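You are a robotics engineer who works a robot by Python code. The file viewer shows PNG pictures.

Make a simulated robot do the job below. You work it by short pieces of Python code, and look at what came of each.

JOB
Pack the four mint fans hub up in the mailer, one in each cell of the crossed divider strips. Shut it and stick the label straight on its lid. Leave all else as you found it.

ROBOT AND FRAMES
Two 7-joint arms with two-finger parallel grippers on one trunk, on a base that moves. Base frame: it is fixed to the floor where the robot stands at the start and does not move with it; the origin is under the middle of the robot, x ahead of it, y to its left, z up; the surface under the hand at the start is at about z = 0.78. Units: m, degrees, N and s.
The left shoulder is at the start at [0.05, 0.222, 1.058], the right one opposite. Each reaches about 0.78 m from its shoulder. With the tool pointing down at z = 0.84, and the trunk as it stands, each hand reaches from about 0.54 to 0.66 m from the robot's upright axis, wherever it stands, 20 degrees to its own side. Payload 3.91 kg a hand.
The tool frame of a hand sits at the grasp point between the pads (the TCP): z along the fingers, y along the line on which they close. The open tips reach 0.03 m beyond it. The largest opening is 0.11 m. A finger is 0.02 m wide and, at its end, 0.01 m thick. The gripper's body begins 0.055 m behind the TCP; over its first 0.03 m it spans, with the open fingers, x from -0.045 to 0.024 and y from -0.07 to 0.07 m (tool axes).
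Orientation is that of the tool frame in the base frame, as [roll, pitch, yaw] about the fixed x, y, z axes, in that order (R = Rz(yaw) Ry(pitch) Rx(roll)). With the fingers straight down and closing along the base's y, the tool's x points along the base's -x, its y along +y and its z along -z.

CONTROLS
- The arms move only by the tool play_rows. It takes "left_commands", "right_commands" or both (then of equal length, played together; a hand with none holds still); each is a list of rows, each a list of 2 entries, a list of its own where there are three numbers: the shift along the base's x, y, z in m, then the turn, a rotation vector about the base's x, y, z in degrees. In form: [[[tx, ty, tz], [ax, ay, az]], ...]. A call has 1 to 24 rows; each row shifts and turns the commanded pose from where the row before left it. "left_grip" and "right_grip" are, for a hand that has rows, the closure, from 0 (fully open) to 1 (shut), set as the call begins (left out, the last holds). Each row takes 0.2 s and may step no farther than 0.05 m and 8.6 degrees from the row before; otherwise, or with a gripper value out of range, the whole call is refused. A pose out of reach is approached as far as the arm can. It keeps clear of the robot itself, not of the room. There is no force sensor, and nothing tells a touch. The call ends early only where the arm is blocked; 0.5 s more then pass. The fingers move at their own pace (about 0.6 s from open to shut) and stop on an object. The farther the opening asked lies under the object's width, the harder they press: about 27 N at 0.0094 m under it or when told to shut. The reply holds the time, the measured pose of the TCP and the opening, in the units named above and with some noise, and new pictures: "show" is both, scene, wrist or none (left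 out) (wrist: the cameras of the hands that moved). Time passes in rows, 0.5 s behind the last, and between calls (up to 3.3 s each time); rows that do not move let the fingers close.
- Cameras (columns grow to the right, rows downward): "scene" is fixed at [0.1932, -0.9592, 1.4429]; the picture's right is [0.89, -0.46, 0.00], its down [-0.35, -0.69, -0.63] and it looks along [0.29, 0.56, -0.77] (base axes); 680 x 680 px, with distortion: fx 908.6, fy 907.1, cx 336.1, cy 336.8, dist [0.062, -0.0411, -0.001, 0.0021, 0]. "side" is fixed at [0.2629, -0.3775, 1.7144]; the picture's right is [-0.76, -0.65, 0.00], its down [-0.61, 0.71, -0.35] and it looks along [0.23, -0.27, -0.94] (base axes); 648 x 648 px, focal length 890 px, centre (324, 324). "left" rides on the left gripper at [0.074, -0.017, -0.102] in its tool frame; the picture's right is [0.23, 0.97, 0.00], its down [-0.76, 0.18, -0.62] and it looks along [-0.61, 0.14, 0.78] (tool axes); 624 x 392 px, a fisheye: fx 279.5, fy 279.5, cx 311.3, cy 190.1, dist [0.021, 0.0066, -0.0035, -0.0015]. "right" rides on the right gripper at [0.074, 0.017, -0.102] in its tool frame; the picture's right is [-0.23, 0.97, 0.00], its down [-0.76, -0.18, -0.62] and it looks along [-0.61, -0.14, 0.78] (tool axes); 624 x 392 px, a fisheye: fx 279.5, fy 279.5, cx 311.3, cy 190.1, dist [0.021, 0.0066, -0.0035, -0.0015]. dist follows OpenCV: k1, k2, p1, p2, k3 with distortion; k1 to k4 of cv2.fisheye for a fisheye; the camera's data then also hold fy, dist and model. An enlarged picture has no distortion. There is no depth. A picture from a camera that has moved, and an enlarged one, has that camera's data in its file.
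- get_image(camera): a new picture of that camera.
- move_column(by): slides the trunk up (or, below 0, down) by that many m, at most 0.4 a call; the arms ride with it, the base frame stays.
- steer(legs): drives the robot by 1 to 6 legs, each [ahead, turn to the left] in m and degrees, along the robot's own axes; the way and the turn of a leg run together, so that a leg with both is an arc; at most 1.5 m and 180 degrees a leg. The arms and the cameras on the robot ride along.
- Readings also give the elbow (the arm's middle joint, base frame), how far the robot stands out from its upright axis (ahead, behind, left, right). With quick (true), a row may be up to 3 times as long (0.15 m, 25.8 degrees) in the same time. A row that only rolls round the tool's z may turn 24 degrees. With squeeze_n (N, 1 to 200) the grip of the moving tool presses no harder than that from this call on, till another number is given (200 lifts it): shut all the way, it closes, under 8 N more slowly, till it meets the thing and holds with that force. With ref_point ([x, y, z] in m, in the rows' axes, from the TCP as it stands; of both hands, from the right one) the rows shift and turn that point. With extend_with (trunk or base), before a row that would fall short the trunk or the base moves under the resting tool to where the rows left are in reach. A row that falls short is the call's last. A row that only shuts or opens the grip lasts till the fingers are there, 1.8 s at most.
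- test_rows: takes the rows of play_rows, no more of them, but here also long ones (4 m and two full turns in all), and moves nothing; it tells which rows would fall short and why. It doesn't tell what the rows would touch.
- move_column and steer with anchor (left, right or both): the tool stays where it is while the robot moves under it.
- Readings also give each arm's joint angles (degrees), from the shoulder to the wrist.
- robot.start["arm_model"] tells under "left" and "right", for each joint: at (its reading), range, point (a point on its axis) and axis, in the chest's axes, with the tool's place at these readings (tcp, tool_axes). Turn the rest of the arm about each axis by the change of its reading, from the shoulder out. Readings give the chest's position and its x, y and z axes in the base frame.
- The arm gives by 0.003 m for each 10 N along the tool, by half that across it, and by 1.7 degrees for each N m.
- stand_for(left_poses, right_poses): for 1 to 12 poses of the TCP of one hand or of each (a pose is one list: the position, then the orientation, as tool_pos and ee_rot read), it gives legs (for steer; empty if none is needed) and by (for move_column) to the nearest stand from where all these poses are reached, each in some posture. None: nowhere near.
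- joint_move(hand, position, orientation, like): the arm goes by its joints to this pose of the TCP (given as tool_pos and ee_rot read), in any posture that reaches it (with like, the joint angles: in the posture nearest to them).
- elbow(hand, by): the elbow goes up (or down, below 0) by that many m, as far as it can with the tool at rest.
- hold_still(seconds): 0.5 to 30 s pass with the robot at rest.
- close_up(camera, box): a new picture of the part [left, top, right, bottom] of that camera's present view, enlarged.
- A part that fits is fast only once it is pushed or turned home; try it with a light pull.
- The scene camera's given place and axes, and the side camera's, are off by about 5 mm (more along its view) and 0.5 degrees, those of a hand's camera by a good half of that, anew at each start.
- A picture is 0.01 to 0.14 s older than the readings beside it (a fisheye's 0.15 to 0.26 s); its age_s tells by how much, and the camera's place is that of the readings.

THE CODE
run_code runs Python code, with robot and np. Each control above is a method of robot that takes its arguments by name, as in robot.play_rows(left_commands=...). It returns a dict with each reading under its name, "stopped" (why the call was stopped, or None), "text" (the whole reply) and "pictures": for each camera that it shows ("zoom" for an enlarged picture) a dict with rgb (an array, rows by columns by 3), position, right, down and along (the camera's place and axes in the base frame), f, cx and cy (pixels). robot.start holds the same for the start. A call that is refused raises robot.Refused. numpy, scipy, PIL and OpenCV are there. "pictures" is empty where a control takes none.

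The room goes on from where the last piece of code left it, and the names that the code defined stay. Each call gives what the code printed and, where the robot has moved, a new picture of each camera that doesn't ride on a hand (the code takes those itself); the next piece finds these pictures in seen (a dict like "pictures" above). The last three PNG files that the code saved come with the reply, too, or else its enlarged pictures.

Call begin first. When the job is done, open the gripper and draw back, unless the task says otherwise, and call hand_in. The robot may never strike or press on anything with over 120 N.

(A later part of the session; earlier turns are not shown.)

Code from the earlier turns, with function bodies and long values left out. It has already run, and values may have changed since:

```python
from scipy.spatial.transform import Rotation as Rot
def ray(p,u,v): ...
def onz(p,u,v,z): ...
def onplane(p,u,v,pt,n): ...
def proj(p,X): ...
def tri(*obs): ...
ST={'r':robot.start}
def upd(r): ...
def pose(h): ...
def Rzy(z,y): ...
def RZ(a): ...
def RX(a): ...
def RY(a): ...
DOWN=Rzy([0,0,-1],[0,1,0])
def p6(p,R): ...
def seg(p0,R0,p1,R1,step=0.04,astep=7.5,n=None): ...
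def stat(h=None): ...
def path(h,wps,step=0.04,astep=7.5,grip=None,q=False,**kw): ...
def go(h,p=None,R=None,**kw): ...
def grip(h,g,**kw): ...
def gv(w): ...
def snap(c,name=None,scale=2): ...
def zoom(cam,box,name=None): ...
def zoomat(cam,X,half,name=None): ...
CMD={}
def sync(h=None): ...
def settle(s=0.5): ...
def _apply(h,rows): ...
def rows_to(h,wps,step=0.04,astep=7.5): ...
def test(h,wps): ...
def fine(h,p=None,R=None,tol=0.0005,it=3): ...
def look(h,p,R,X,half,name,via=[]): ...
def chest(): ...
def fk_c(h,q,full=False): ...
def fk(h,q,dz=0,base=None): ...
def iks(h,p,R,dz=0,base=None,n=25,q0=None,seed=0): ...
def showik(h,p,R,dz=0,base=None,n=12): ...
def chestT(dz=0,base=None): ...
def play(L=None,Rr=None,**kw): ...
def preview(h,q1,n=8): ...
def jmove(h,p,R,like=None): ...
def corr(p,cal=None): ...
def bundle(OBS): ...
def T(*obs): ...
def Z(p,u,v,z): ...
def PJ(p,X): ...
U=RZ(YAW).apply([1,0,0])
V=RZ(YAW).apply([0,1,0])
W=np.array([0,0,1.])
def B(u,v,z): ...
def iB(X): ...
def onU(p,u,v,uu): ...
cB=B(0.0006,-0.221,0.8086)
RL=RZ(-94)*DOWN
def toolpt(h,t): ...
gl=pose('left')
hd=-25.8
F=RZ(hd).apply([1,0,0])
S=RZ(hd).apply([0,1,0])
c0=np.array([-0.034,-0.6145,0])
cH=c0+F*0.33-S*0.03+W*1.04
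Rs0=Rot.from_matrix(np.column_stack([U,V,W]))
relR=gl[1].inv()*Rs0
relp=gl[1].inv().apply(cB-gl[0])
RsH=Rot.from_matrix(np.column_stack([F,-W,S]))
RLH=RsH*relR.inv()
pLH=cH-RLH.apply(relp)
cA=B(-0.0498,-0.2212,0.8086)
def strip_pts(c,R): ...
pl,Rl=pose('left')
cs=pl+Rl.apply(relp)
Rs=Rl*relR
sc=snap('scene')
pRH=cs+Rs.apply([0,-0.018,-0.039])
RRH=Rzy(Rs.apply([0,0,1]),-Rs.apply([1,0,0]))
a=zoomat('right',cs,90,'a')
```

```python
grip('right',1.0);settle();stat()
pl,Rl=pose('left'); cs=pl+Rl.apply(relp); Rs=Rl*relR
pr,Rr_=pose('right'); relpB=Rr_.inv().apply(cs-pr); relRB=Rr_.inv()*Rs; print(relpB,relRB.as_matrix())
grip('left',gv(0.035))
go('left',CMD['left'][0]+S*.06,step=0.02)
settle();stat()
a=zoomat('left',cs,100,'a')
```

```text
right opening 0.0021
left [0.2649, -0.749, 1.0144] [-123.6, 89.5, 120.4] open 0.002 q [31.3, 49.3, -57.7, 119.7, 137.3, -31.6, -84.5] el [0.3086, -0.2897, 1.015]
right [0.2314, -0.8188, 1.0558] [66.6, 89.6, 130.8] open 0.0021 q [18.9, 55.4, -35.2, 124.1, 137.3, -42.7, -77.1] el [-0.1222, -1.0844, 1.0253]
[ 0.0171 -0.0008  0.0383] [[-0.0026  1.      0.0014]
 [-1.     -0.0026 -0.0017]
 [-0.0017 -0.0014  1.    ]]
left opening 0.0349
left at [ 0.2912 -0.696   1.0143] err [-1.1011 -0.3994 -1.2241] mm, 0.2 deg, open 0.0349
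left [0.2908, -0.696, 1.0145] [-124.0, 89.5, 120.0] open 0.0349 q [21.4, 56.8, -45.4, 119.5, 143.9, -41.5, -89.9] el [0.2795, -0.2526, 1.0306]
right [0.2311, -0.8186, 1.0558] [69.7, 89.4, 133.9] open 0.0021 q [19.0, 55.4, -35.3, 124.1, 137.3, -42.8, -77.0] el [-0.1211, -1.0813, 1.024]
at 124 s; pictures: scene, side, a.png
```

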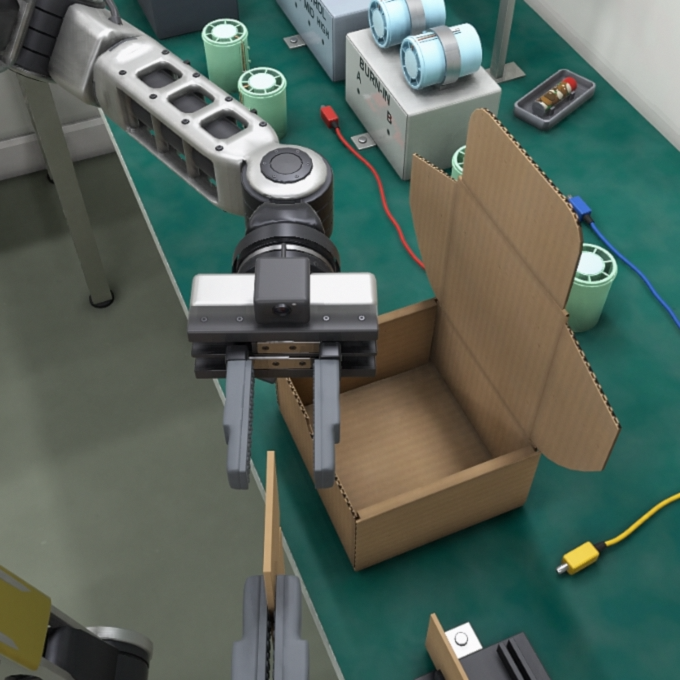

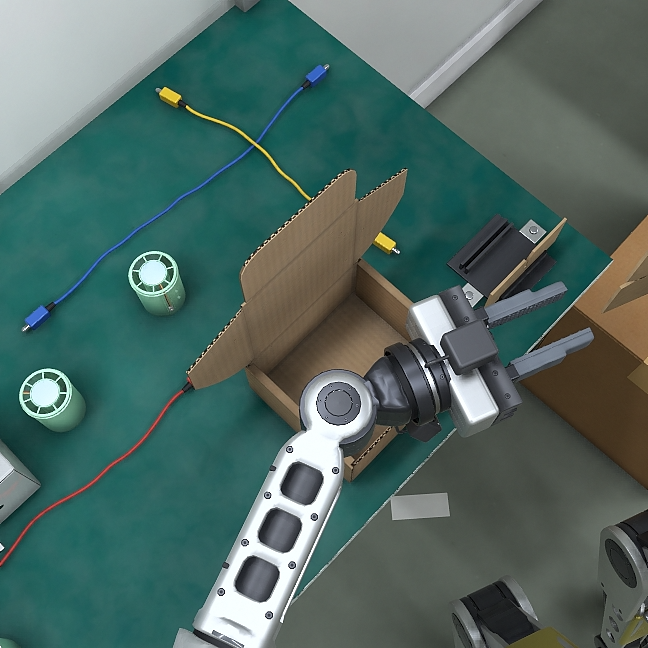

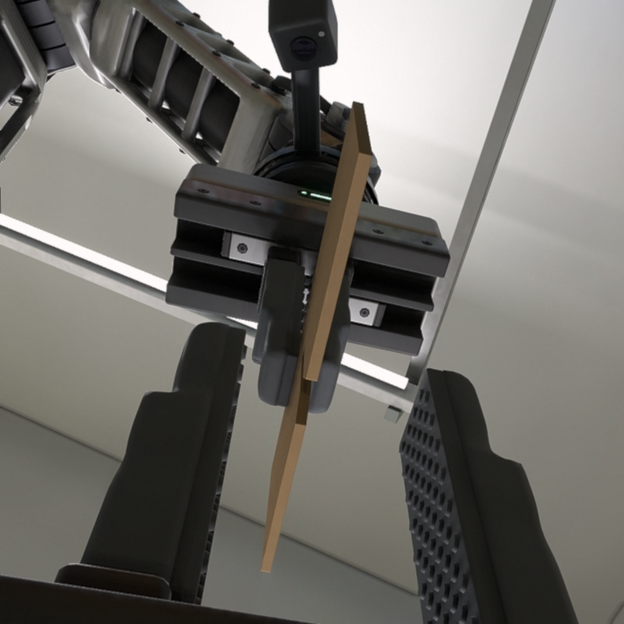

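```python
wl=[([0.31,-0.62,1.0],RZ(-105)*DOWN)]
test('left',wl); path('left',wl)
RI=RZ(-4)*DOWN
def tcp_for(c,R,rel): return c-R.apply(rel)
pI=tcp_for(cA+W*(0.056+0.02),RI,relpB); print(pI)
wr=[([0.27,-0.86,1.02],RZ(hd+90)*DOWN),(pI+W*.06,RI)]
test('right',wr); path('right',wr); go('right',pI,step=0.02); settle(1); stat()
a=zoomat('right',cA+W*.03,80,'a'); b=zoomat('side',cA+W*.05,75,'b'); c=zoomat('left',cA+W*.05,70,'c')
```

```text
every row is in reach
left at [ 0.3099 -0.6212  0.9992] err [-0.1 -1.2 -0.8] mm, 0.6 deg, open 0.0349
[ 0.3743 -0.8304  0.9229]
every row is in reach
right at [ 0.3744 -0.8288  0.9813] err [ 0.0743  1.6158 -1.6405] mm, 0.6 deg, open 0.0021
right at [ 0.3729 -0.8295  0.9223] err [-1.4257  0.9158 -0.6405] mm, 0.4 deg, open 0.0021
left [0.3103, -0.6213, 0.9989] [179.9, -0.1, 75.5] open 0.0349 q [76.4, 46.3, -75.1, 132.1, 86.2, -99.9, 5.4] el [0.3883, -0.3484, 1.1417]
right [0.3729, -0.8296, 0.9222] [179.7, 0.1, 175.7] open 0.0021 q [73.1, 14.4, -80.9, 83.4, 73.4, -92.4, 45.9] el [0.1455, -1.0058, 1.1052]
at 135 s; pictures: scene, side, a.png, b.png, c.png
```

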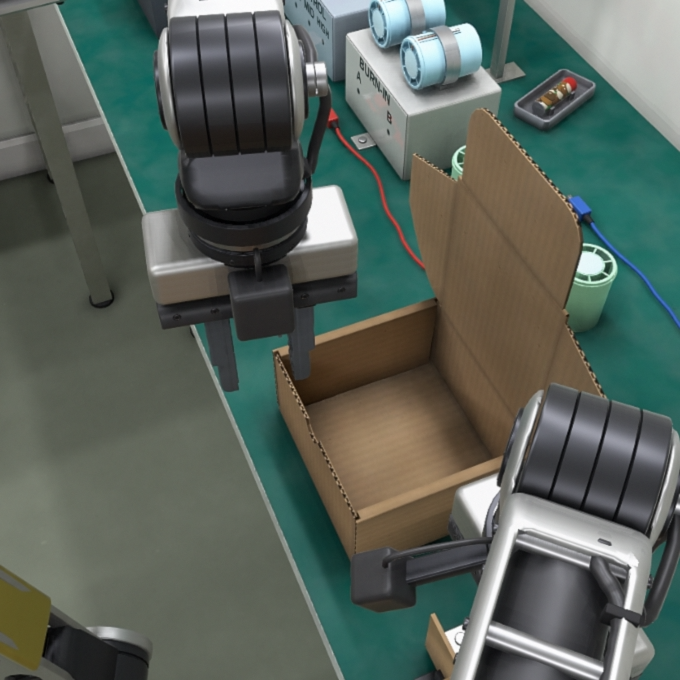

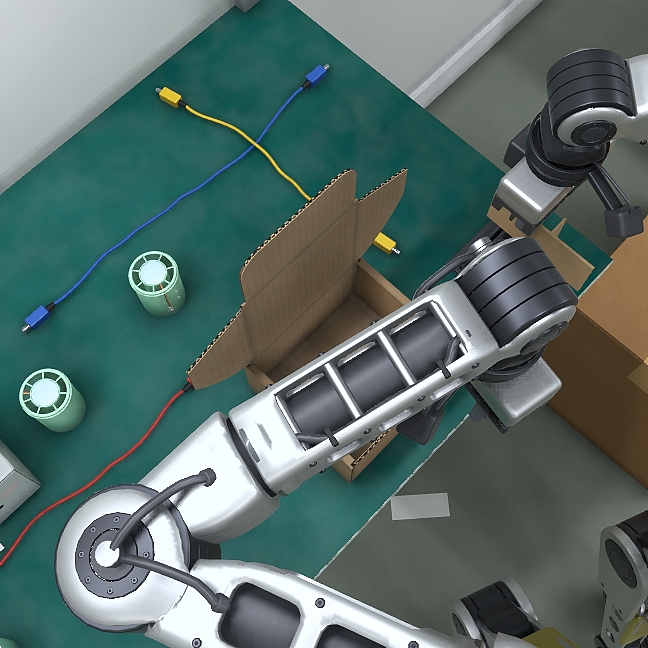

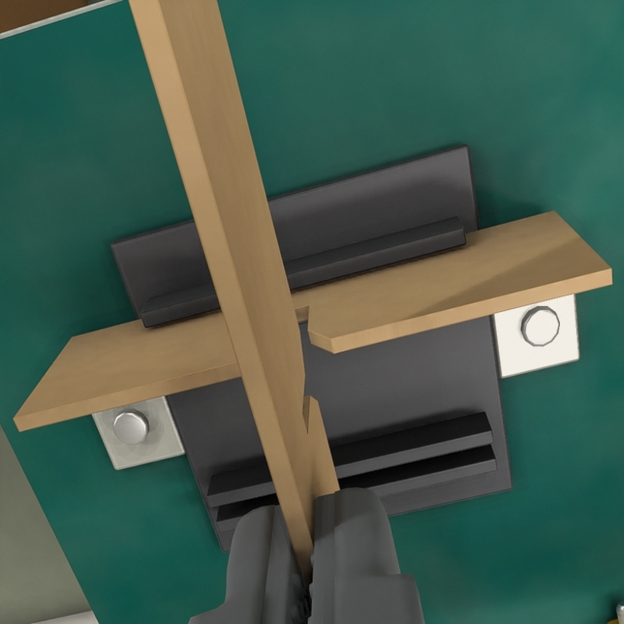

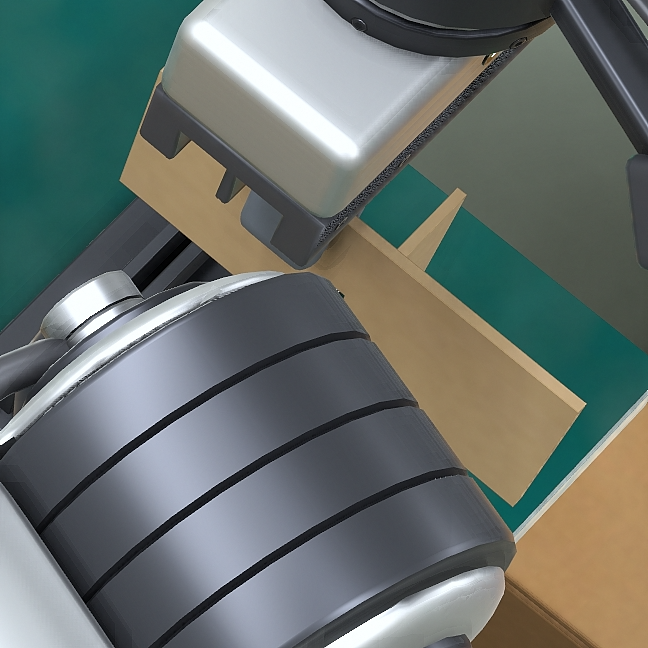

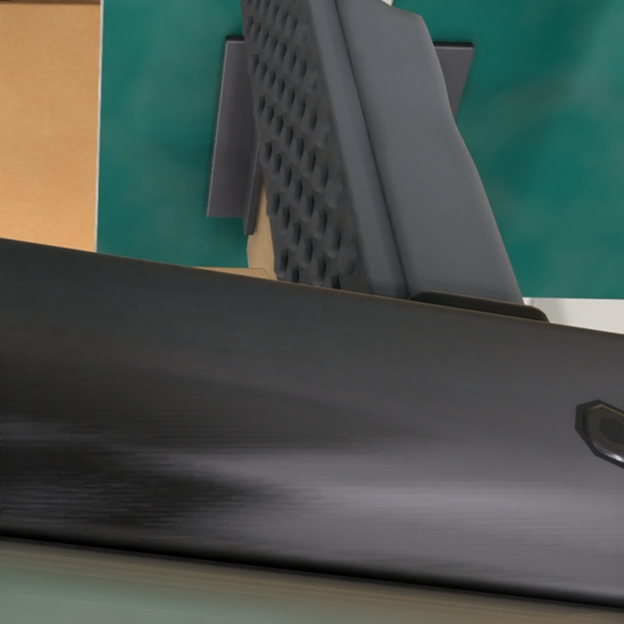

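```python
RV=Rot.from_rotvec(-U*np.radians(32))*RZ(-94)*DOWN; print(RV.apply([0,0,1]))
w=[([0.345,-0.665,0.94],RV)]
test('left',w); path('left',w,grip=0); settle(1); stat()
c=zoomat('left',cA+W*.04,50,'c'); b=zoomat('side',cA+W*.05,75,'b')
```

```text
[-0.037  -0.5286 -0.848 ]
every row is in reach
left at [ 0.3468 -0.6675  0.9367] err [ 1.8 -2.5 -3.3] mm, 0.4 deg, open 0.1098
left [0.3467, -0.6671, 0.9369] [-179.8, 32.2, 86.4] open 0.1098 q [56.0, 58.9, -71.5, 128.0, 71.4, -59.5, -2.5] el [0.3437, -0.2754, 1.0998]
right [0.3729, -0.8295, 0.9223] [179.7, 0.1, 175.7] open 0.0021 q [73.1, 14.4, -80.9, 83.4, 73.4, -92.4, 45.9] el [0.1455, -1.0058, 1.1052]
at 137 s; pictures: scene, side, c.png, b.png
```

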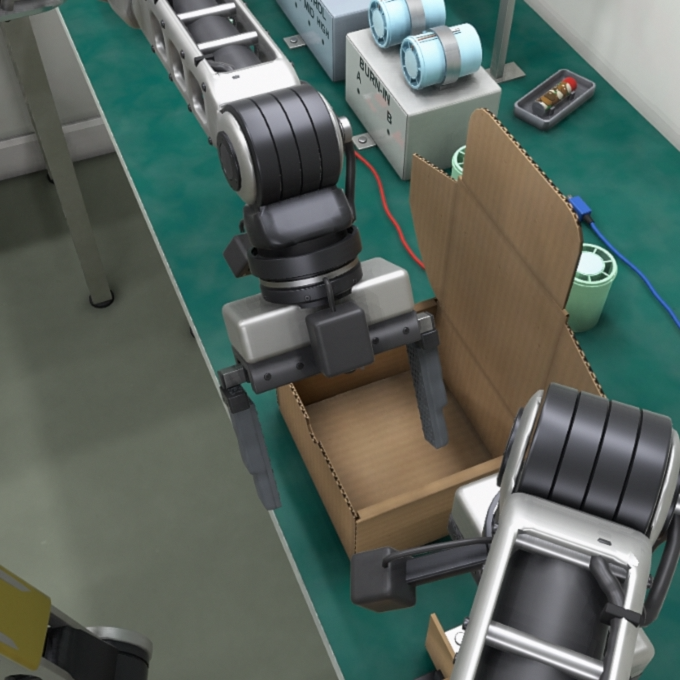

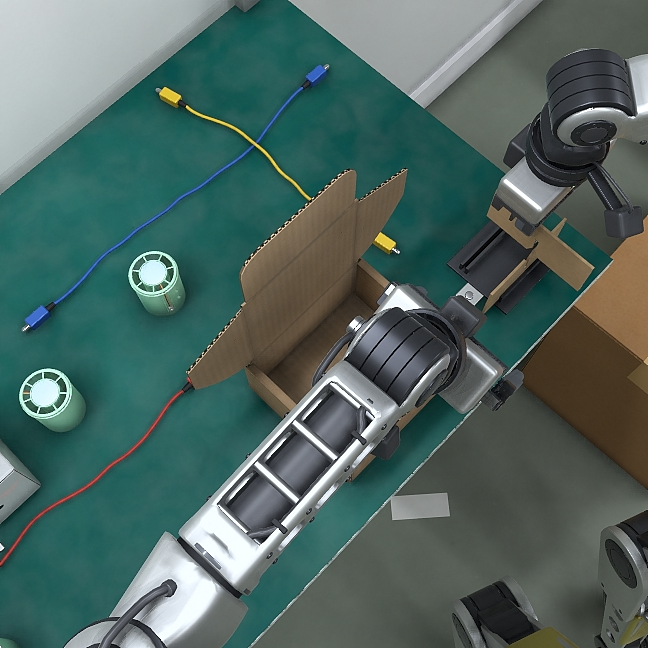

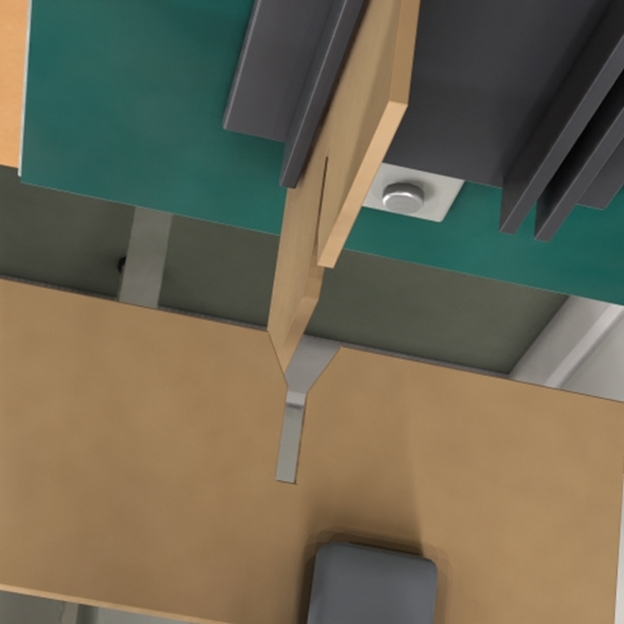

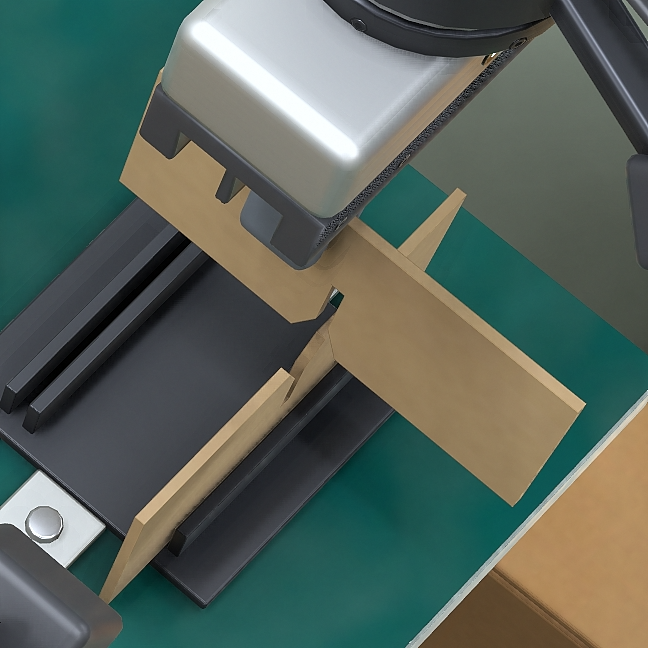

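```python
def onV(p,u,v,vv): return iB(onplane(corr(p),u,v,B(0,vv,0),V))
pr,Rr_=pose('right'); csB=pr+Rr_.apply(relpB); print('B centre by model',iB(csB),'tcp',iB(pr))
vb=iB(pr)[1]
for nm,(u,v) in dict(m1=(269,331),m2=(340,347),t1=(287,388),t2=(307,393),e1=(277,481),e2=(296,485),bl=(0,277),br=(624,401)).items(): print(nm,onV(c,u,v,vb+0.0015))
print('A',onV(c,399,103,-0.158),onV(c,326,266,-0.2145),onV(c,311,300,-0.228))
print('A from right cam',[iB(Z(a,u,v,0.8366)) for u,v in[(17,423),(611,277),(330,345)]], onU(a,302,307,-0.0513))
print('B top edge from right cam',iB(Z(a,145,0,pr[2]-0.0103)),iB(Z(a,262,400,pr[2]-0.0103)))
print('B from side',[onV(b,u,v,vb+0.0015) for u,v in[(120,180),(514,506),(580,410),(290,322),(334,362),(332,289),(343,296)]])
```

```text
B centre by model [-0.0512 -0.2201  0.8839] tcp [-0.0342 -0.2195  0.9223]
m1 [-0.0583 -0.218   0.852 ]
m2 [-0.0447 -0.218   0.8524]
t1 [-0.0535 -0.218   0.8626]
t2 [-0.0497 -0.218   0.8628]
e1 [-0.053  -0.218   0.8808]
e2 [-0.0495 -0.218   0.8809]
bl [-0.108  -0.218   0.8517]
br [ 0.0109 -0.218   0.8521]
A [-0.0499 -0.158   0.8381] [-0.0498 -0.2145  0.8383] [-0.05  -0.228  0.839]
A from right cam [array([-0.05  , -0.2859,  0.8366]), array([-0.0496, -0.159 ,  0.8366]), array([-0.05  , -0.216 ,  0.8366])] [-0.0513 -0.2222  0.8083]
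B top edge from right cam [-0.1098 -0.2207  0.912 ] [-0.0681 -0.2209  0.912 ]
B from side [array([ 0.0116, -0.218 ,  0.8524]), array([-0.115 , -0.218 ,  0.8511]), array([-0.1149, -0.218 ,  0.9088]), array([-0.0441, -0.218 ,  0.8512]), array([-0.0587, -0.218 ,  0.8496]), array([-0.0499, -0.218 ,  0.8785]), array([-0.0531, -0.218 ,  0.8792])]
at 137 s; pictures: none, as the robot has not moved
```

```python
def rel(h,d,step=0.01,**kw): return go(h,CMD[h][0]+np.array(d),None,step=step,q=True,**kw)
p0=pose('right')[0]
rel('right',U*.0016-V*.0015); rel('right',-W*.012,step=0.004); settle(); print(iB(pose('right')[0])-iB(p0))
rel('right',-W*.018,step=0.004); settle(); print(iB(pose('right')[0])-iB(p0)); stat('right')
a=zoomat('right',cA+W*.03,50,'a'); c=zoomat('left',cA+W*.03,45,'c')
```

```text
[ 0.0021 -0.0005 -0.0113]
[ 0.0023 -0.0028 -0.0295]
right [0.375, -0.8325, 0.8928] [179.7, 0.1, 175.8] open 0.0021 q [70.4, 13.7, -82.3, 80.7, 71.0, -89.3, 44.3] el [0.1431, -1.0032, 1.0909]
at 141 s; pictures: scene, side, a.png, c.png
```

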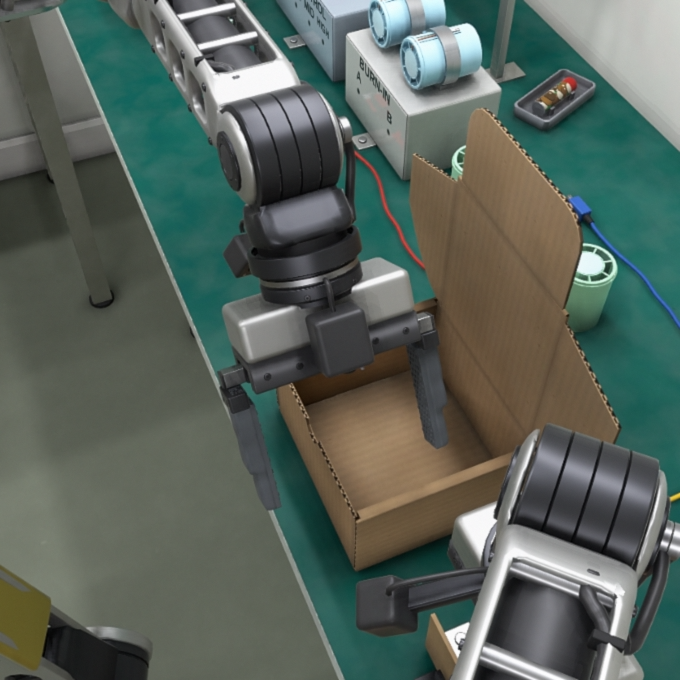

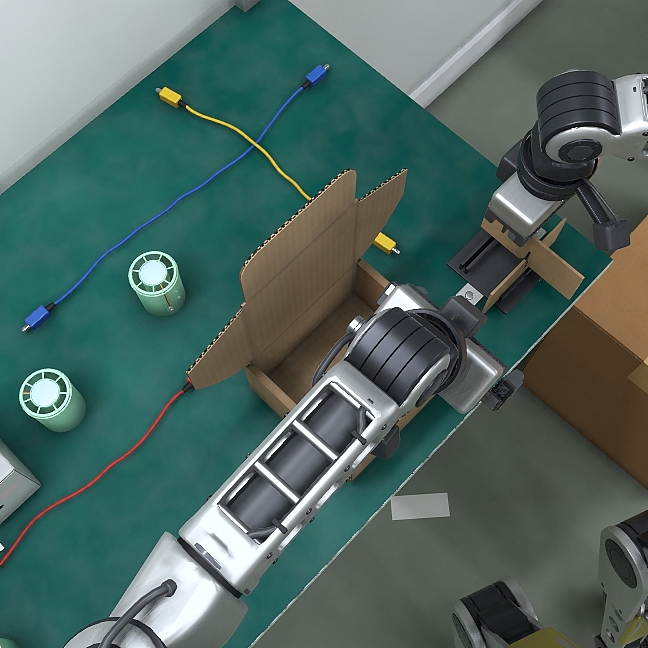

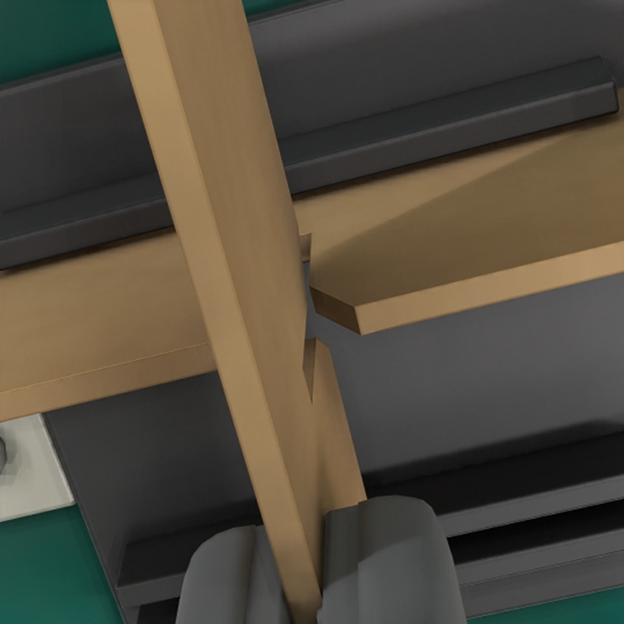

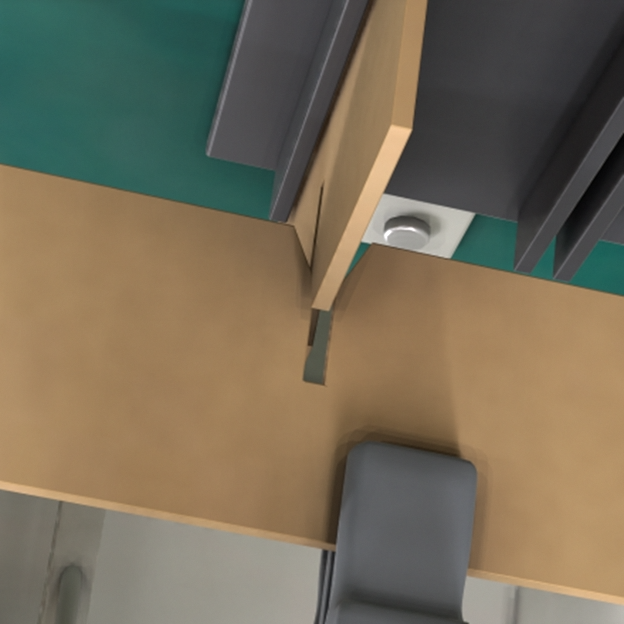

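```python
rel('right',V*.001-U*.0003)
rel('right',-W*.016,step=0.003); settle(); print(iB(pose('right')[0])-iB(p0),CMD['right'][0]-pose('right')[0])
rel('right',-W*.0135,step=0.003); settle(); print(iB(pose('right')[0])-iB(p0),CMD['right'][0]-pose('right')[0]); stat('right')
a=zoomat('right',cA+W*.02,90,'a'); c=zoomat('left',cA+W*.01,60,'c')
```

```text
[ 0.0012 -0.0004 -0.0463] [ 0.0015 -0.001   0.0009]
right at [ 0.375  -0.8312  0.8679] err [-0.5876 -0.1947  4.4595] mm, 0.6 deg, open 0.0021
[ 0.0023 -0.0013 -0.0544] [ 0.0005 -0.     -0.0045]
right [0.3751, -0.831, 0.8679] [179.8, 0.5, 175.9] open 0.0021 q [67.9, 13.2, -83.4, 79.0, 68.5, -86.7, 43.7] el [0.1396, -0.9999, 1.0809]
at 145 s; pictures: scene, side, a.png, c.png
```

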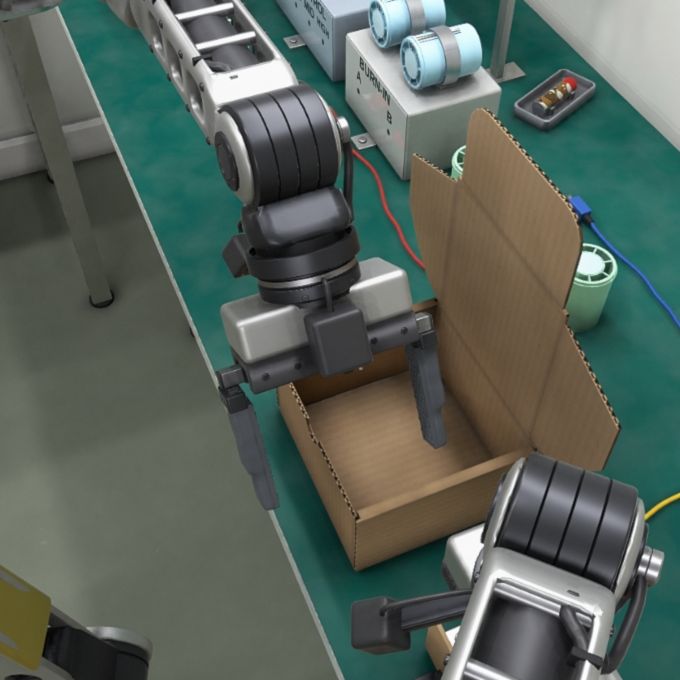

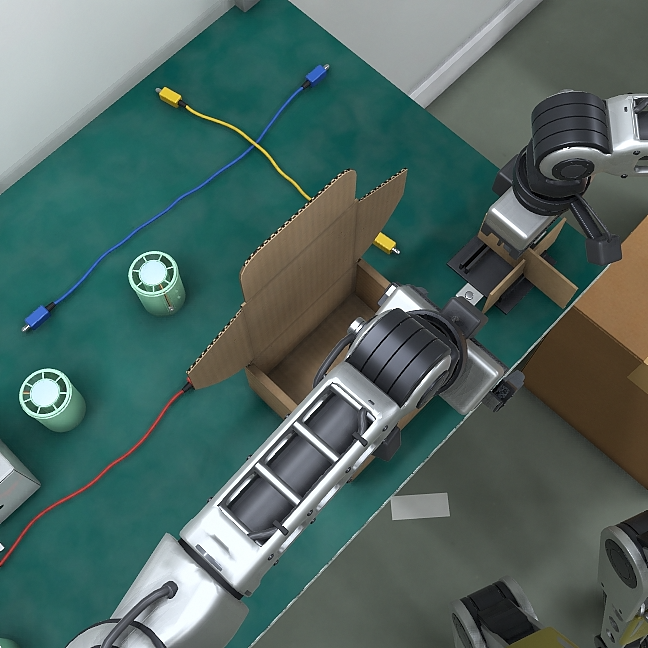

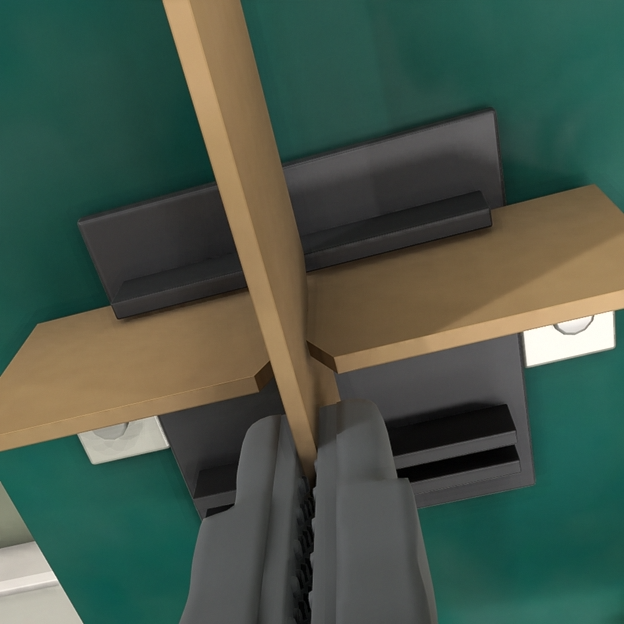

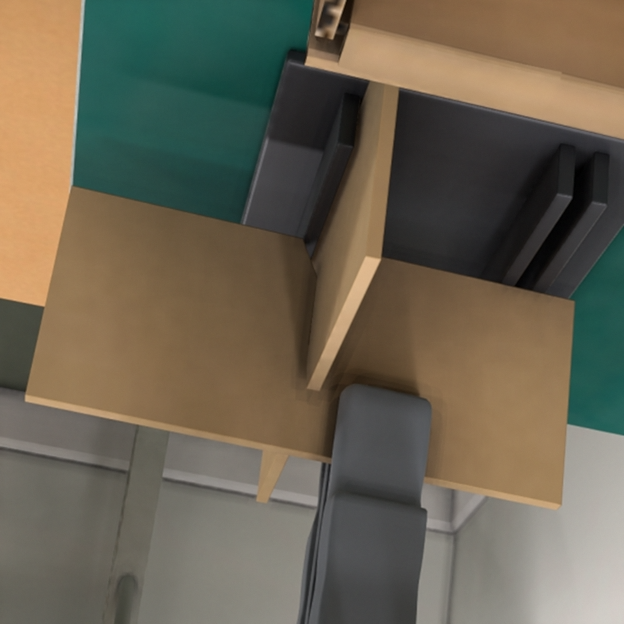

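```python
for nm,(u,v) in dict(bl=(73,186),br=(574,300),tl=(27,398),tr=(559,503),m1=(304,239),tip=(385,388)).items(): print(nm,onV(c,u,v,-0.2195))
print('A',onV(c,373,258,-0.158),onV(c,314,389,-0.2145))
print('rails',onV(c,346,143,-0.181),onV(c,565,195,-0.181),onV(c,600,203,-0.181))
b=zoomat('side',cA,60,'b')
```

```text
bl [-0.1121 -0.2195  0.7934]
br [ 0.0151 -0.2195  0.7947]
tl [-0.1125 -0.2195  0.8507]
tr [ 0.0142 -0.2195  0.851 ]
m1 [-0.0551 -0.2195  0.7941]
tip [-0.0309 -0.2195  0.8301]
A [-0.049  -0.158   0.8366] [-0.0487 -0.2145  0.8368]
rails [-0.0536 -0.181   0.7937] [-0.0028 -0.181   0.7942] [ 0.0056 -0.181   0.7941]
at 145 s; pictures: b.png
```

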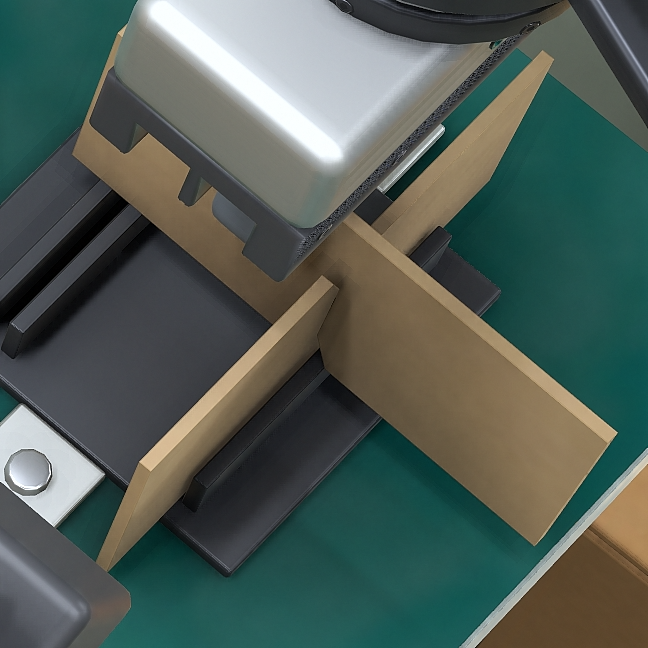

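```python
rel('right',W*.004); grip('right',gv(0.025)); rel('right',W*.08,step=0.02)
go('right',[0.25,-1.0,1.0],RZ(-25)*DOWN); settle()
c=zoomat('left',cA+W*.01,60,'c')
gA=B(-0.049,-0.2212+0.024,0.8366+0.008)
test('left',[(gA+W*.09,RL),(gA,None)])
path('left',[(gA+W*.09,RL)],grip=gv(0.03)); go('left',gA+W*.04); settle(); stat('left')
a=zoomat('left',cA+W*.03,100,'a')
```

```text
right opening 0.0251
right at [ 0.2493 -1.0003  0.9993] err [-0.7 -0.3 -0.7] mm, 0.6 deg, open 0.0251
every row is in reach
left at [ 0.3604 -0.8061  0.9316] err [ 0.7011  0.079  -3.    ] mm, 0.4 deg, open 0.0299
left at [ 0.3601 -0.8054  0.8796] err [ 0.4011  0.779  -5.    ] mm, 0.2 deg, open 0.0299
left [0.3602, -0.8055, 0.8801] [-179.9, 0.1, 86.2] open 0.0299 q [69.8, 12.2, -85.7, 83.7, 70.5, -87.8, 3.0] el [0.3764, -0.5136, 1.0867]
at 153 s; pictures: scene, side, c.png, a.png
```

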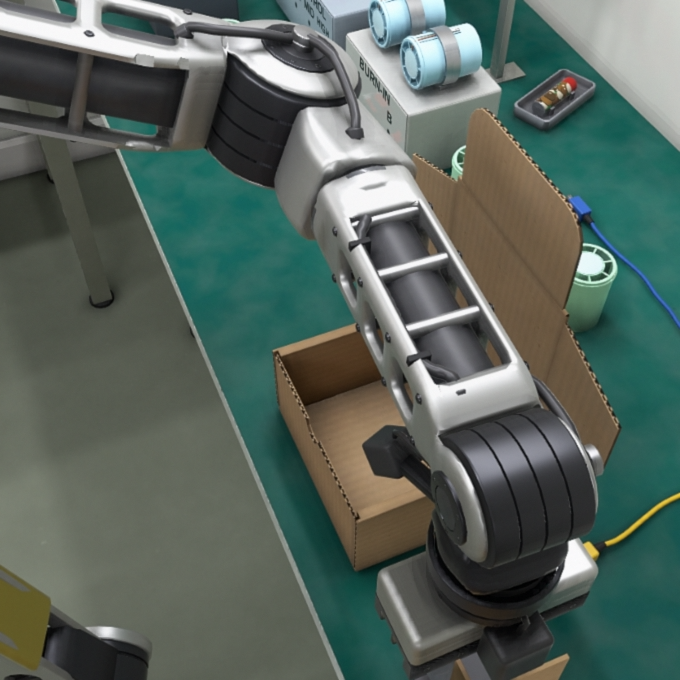

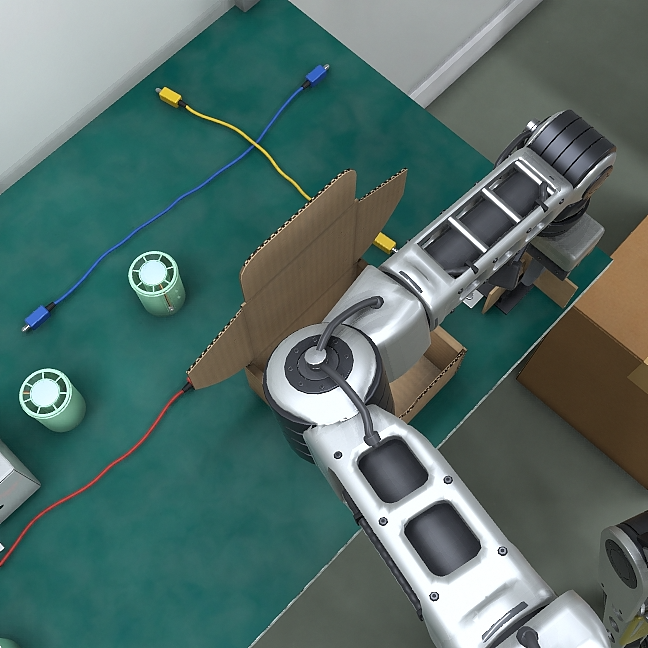

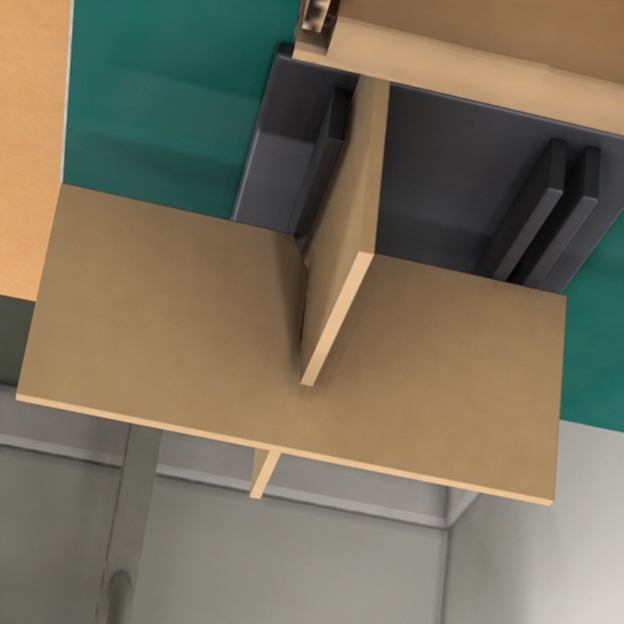

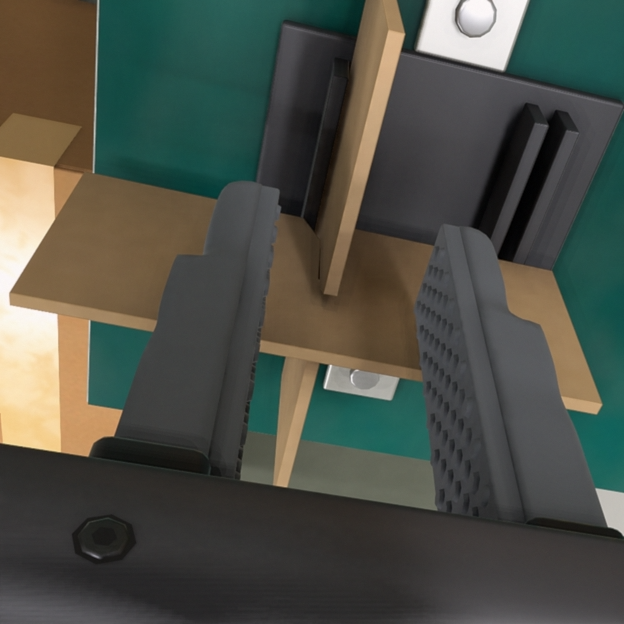

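```python
def fix(h,gain=0.8,thr=0.0008):
    settle(); p,R=CMD[h]; pm,Rm=pose(h); e=p-pm; er=(R*Rm.inv()).as_rotvec(degrees=True)
    if np.linalg.norm(e)>0.015: print('fix: big error',e); return e
    if np.linalg.norm(e)>thr or np.linalg.norm(er)>0.5:
        row=[[(e*gain).tolist(),(er*gain).tolist()]]
        play(row if h=='left' else None,row if h=='right' else None); CMD[h]=(p,R); settle()
    return np.round((pose(h)[0]-p)*1000,1)
print(fix('left'))
go('left',gA,step=0.01); print(fix('left'))
grip('left',1.0); settle(); gl=pose('left'); print(iB(gl[0]))
rel('left',W*.025,step=0.005); settle()
a=zoomat('left',toolpt('left',[0,0,0.02]),110,'a')
```

```text
[-0.1 -1.4  0.3]
left at [ 0.3579 -0.8075  0.8469] err [-1.7989 -1.321   2.3   ] mm, 0.2 deg, open 0.0299
[-1.  -0.6  0.5]
left opening 0.0021
[-0.0499 -0.1991  0.8444]
at 160 s; pictures: scene, side, a.png
```

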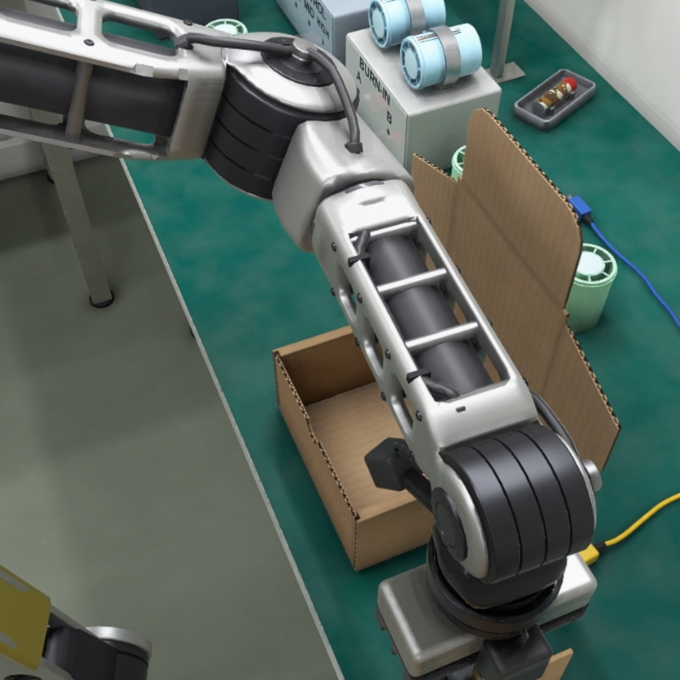

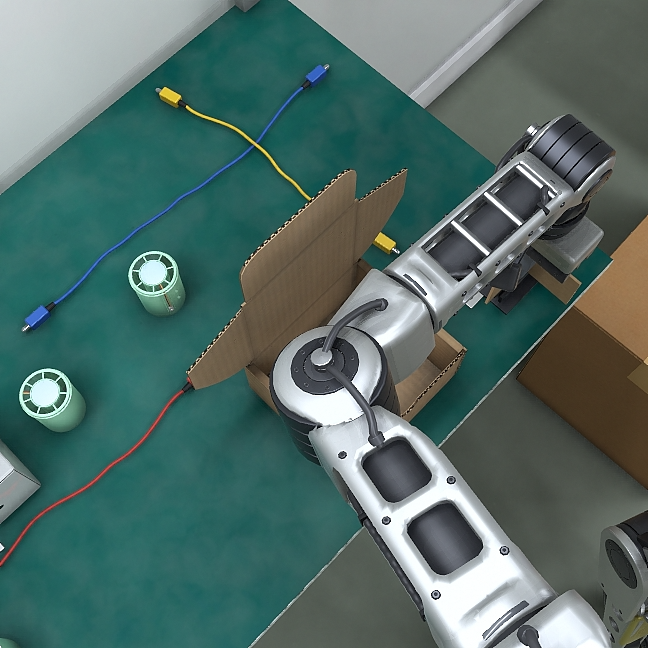

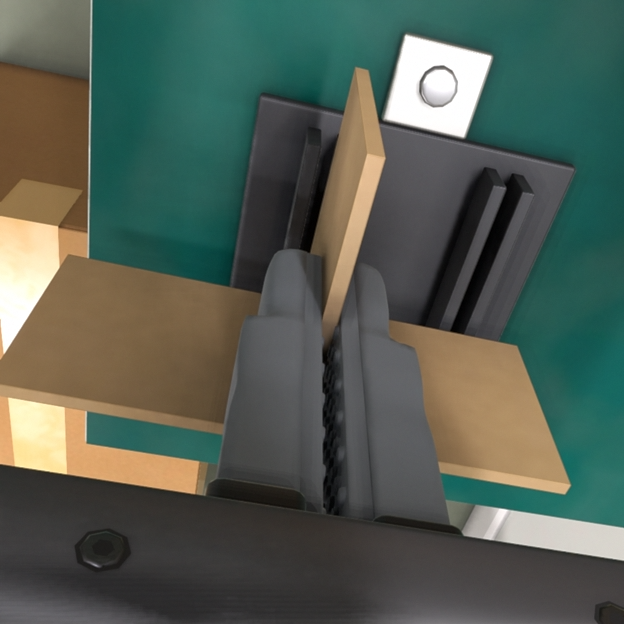

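```python
relX=gl[1].inv().apply(B(-0.0492,-0.2212,0.7805)-gl[0]); print(relX)
R0=RZ(-4)*DOWN
pX=tcp_for(B(0.002,0,0.7805),R0,relX); print(pX,iB(pX))
w=[(CMD['left'][0]*[1,1,0]+W*0.965,None),(B(-0.06,-0.12,0.965),None),(B(-0.05,-0.02,0.965),R0),(pX+W*.11,None)]
test('left',w+[(pX,None)])
path('left',w,step=0.025,astep=6); print(fix('left')); stat('left')
a=zoomat('left',B(0,0,0.86),135,'a')
```

```text
[-0.0221  0.0009  0.0639]
[ 0.4022 -0.6124  0.8444] [-0.0201 -0.0009  0.8444]
every row is in reach
left at [ 0.4055 -0.6153  0.9548] err [ 3.2893 -2.8923  0.4015] mm, 0.1 deg, open 0.0021
[ 0.2  0.4 -0.2]
left [0.4024, -0.612, 0.9542] [-180.0, 0.0, 176.1] open 0.0021 q [68.2, 49.8, -71.6, 115.6, 78.1, -97.3, 84.5] el [0.3761, -0.3256, 1.1113]
at 168 s; pictures: scene, side, a.png
```

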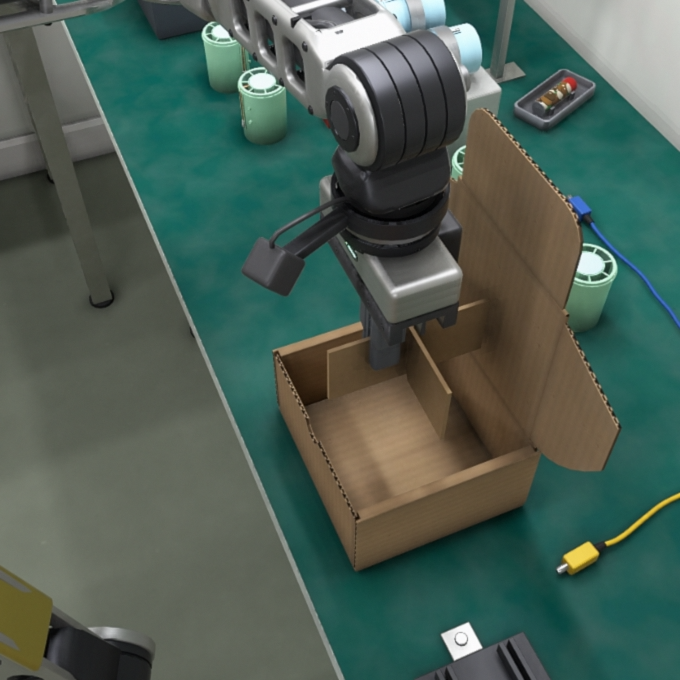

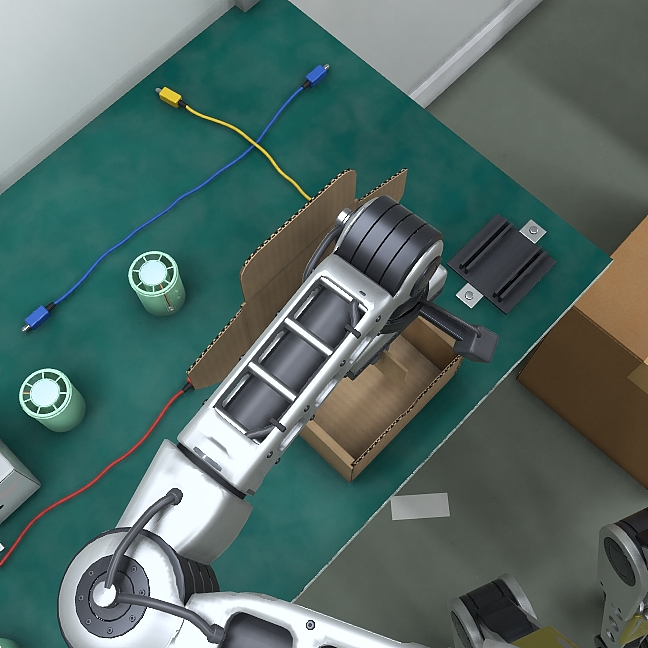

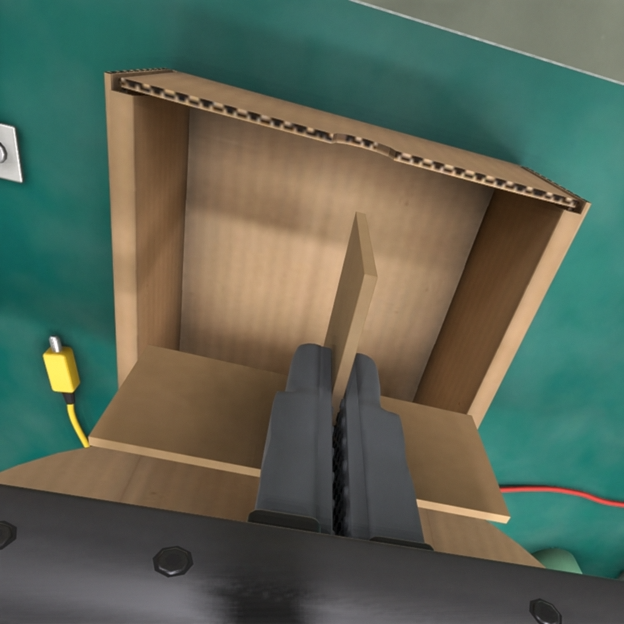

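```python
go('left',pX+W*.05,step=0.012); print(fix('left'))
go('left',pX+W*.004,step=0.008); print(fix('left'))
go('left',pX-W*.001,step=0.002); settle(); print(iB(pose('left')[0]))
a=zoomat('left',B(0,0,0.83),150,'a'); b=zoomat('scene',B(0,0,0.83),160,'b')
```

```text
left at [ 0.4009 -0.6131  0.8942] err [-1.3107 -0.6923 -0.1985] mm, 0.1 deg, open 0.0021
[-1.   2.6  1.1]
left at [ 0.4025 -0.6097  0.8497] err [0.2893 2.7077 1.3015] mm, 0.1 deg, open 0.0021
[-0.2 -2.8 -1.2]
left at [ 0.4011 -0.6137  0.8434] err [-1.1107 -1.2923  0.0015] mm, 0.1 deg, open 0.0021
[-0.0211 -0.0022  0.8434]
at 175 s; pictures: scene, side, a.png, b.png
```

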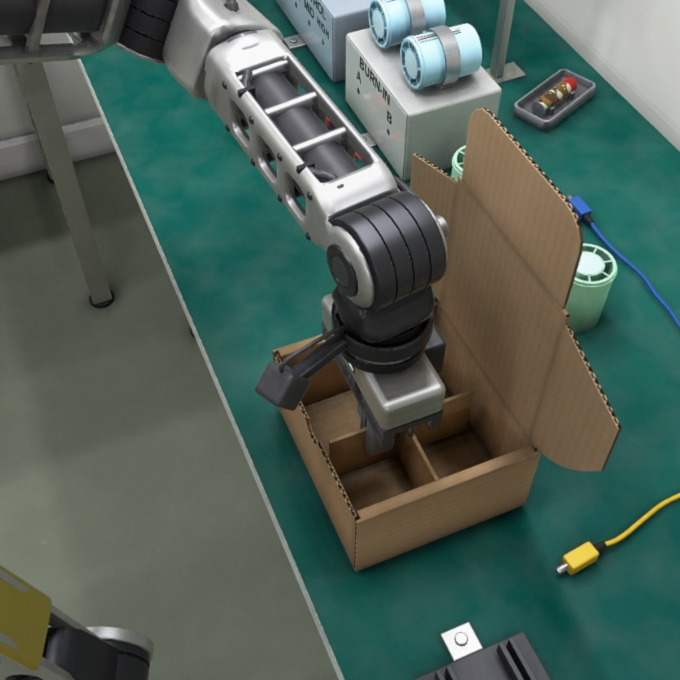

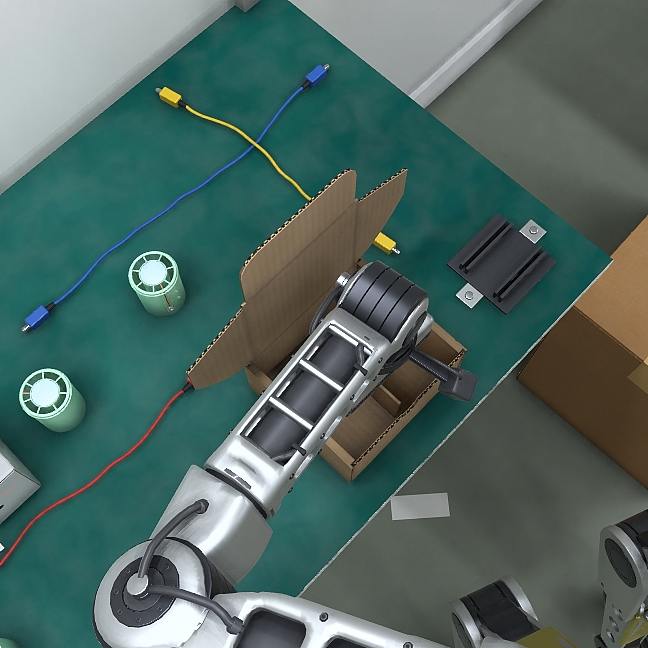

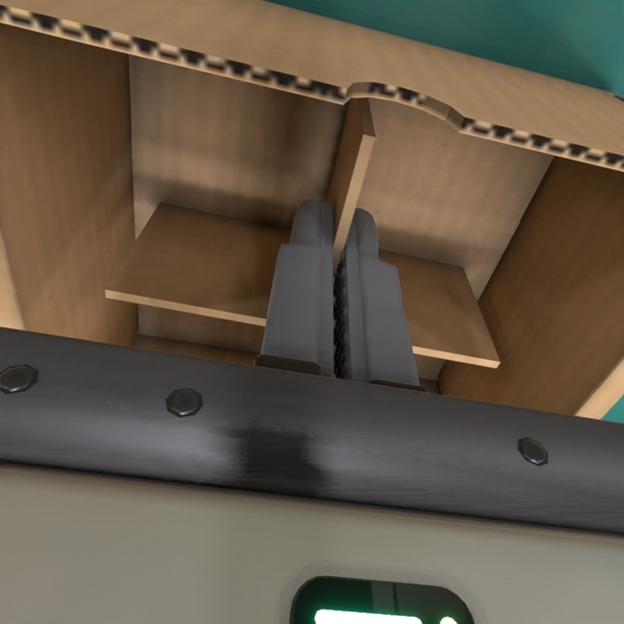

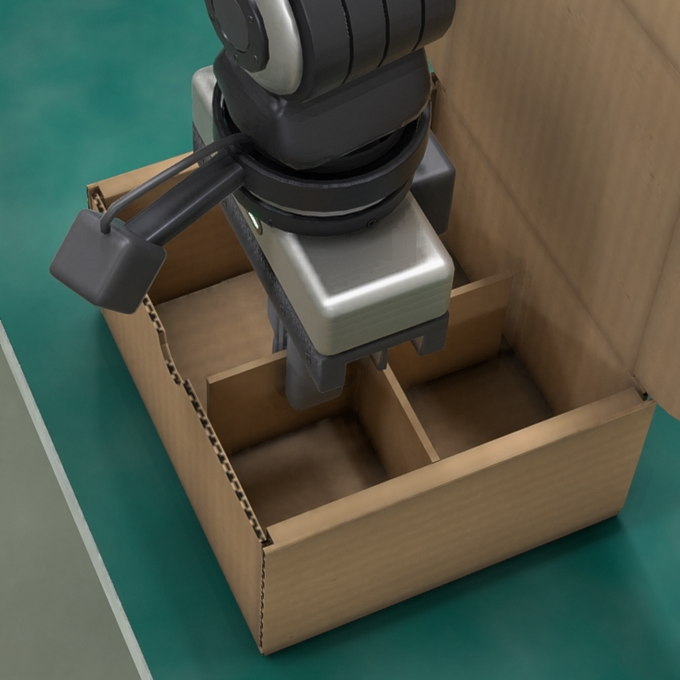

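```python
for i in range(3): settle(); print(iB(pose('left')[0]),ST['r']['chest position'])
rel('left',V*.001)
for i in range(2):
    rel('left',-W*.0015); settle(); print(iB(pose('left')[0]),iB(CMD['left'][0]))
```

```text
[-0.0211 -0.0022  0.8434] [-0.0352, -0.6146, 1.186]
[-0.0212 -0.0022  0.8434] [-0.0352, -0.6146, 1.186]
[-0.0212 -0.0021  0.8434] [-0.0352, -0.6146, 1.186]
[-0.0211 -0.0019  0.8437] [-0.0201  0.0001  0.8419]
left at [ 0.4013 -0.6133  0.8437] err [-0.9804 -1.8898  3.3015] mm, 0.2 deg, open 0.0021
[-0.021  -0.0018  0.8437] [-0.0201  0.0001  0.8404]
at 179 s; pictures: scene, side
```

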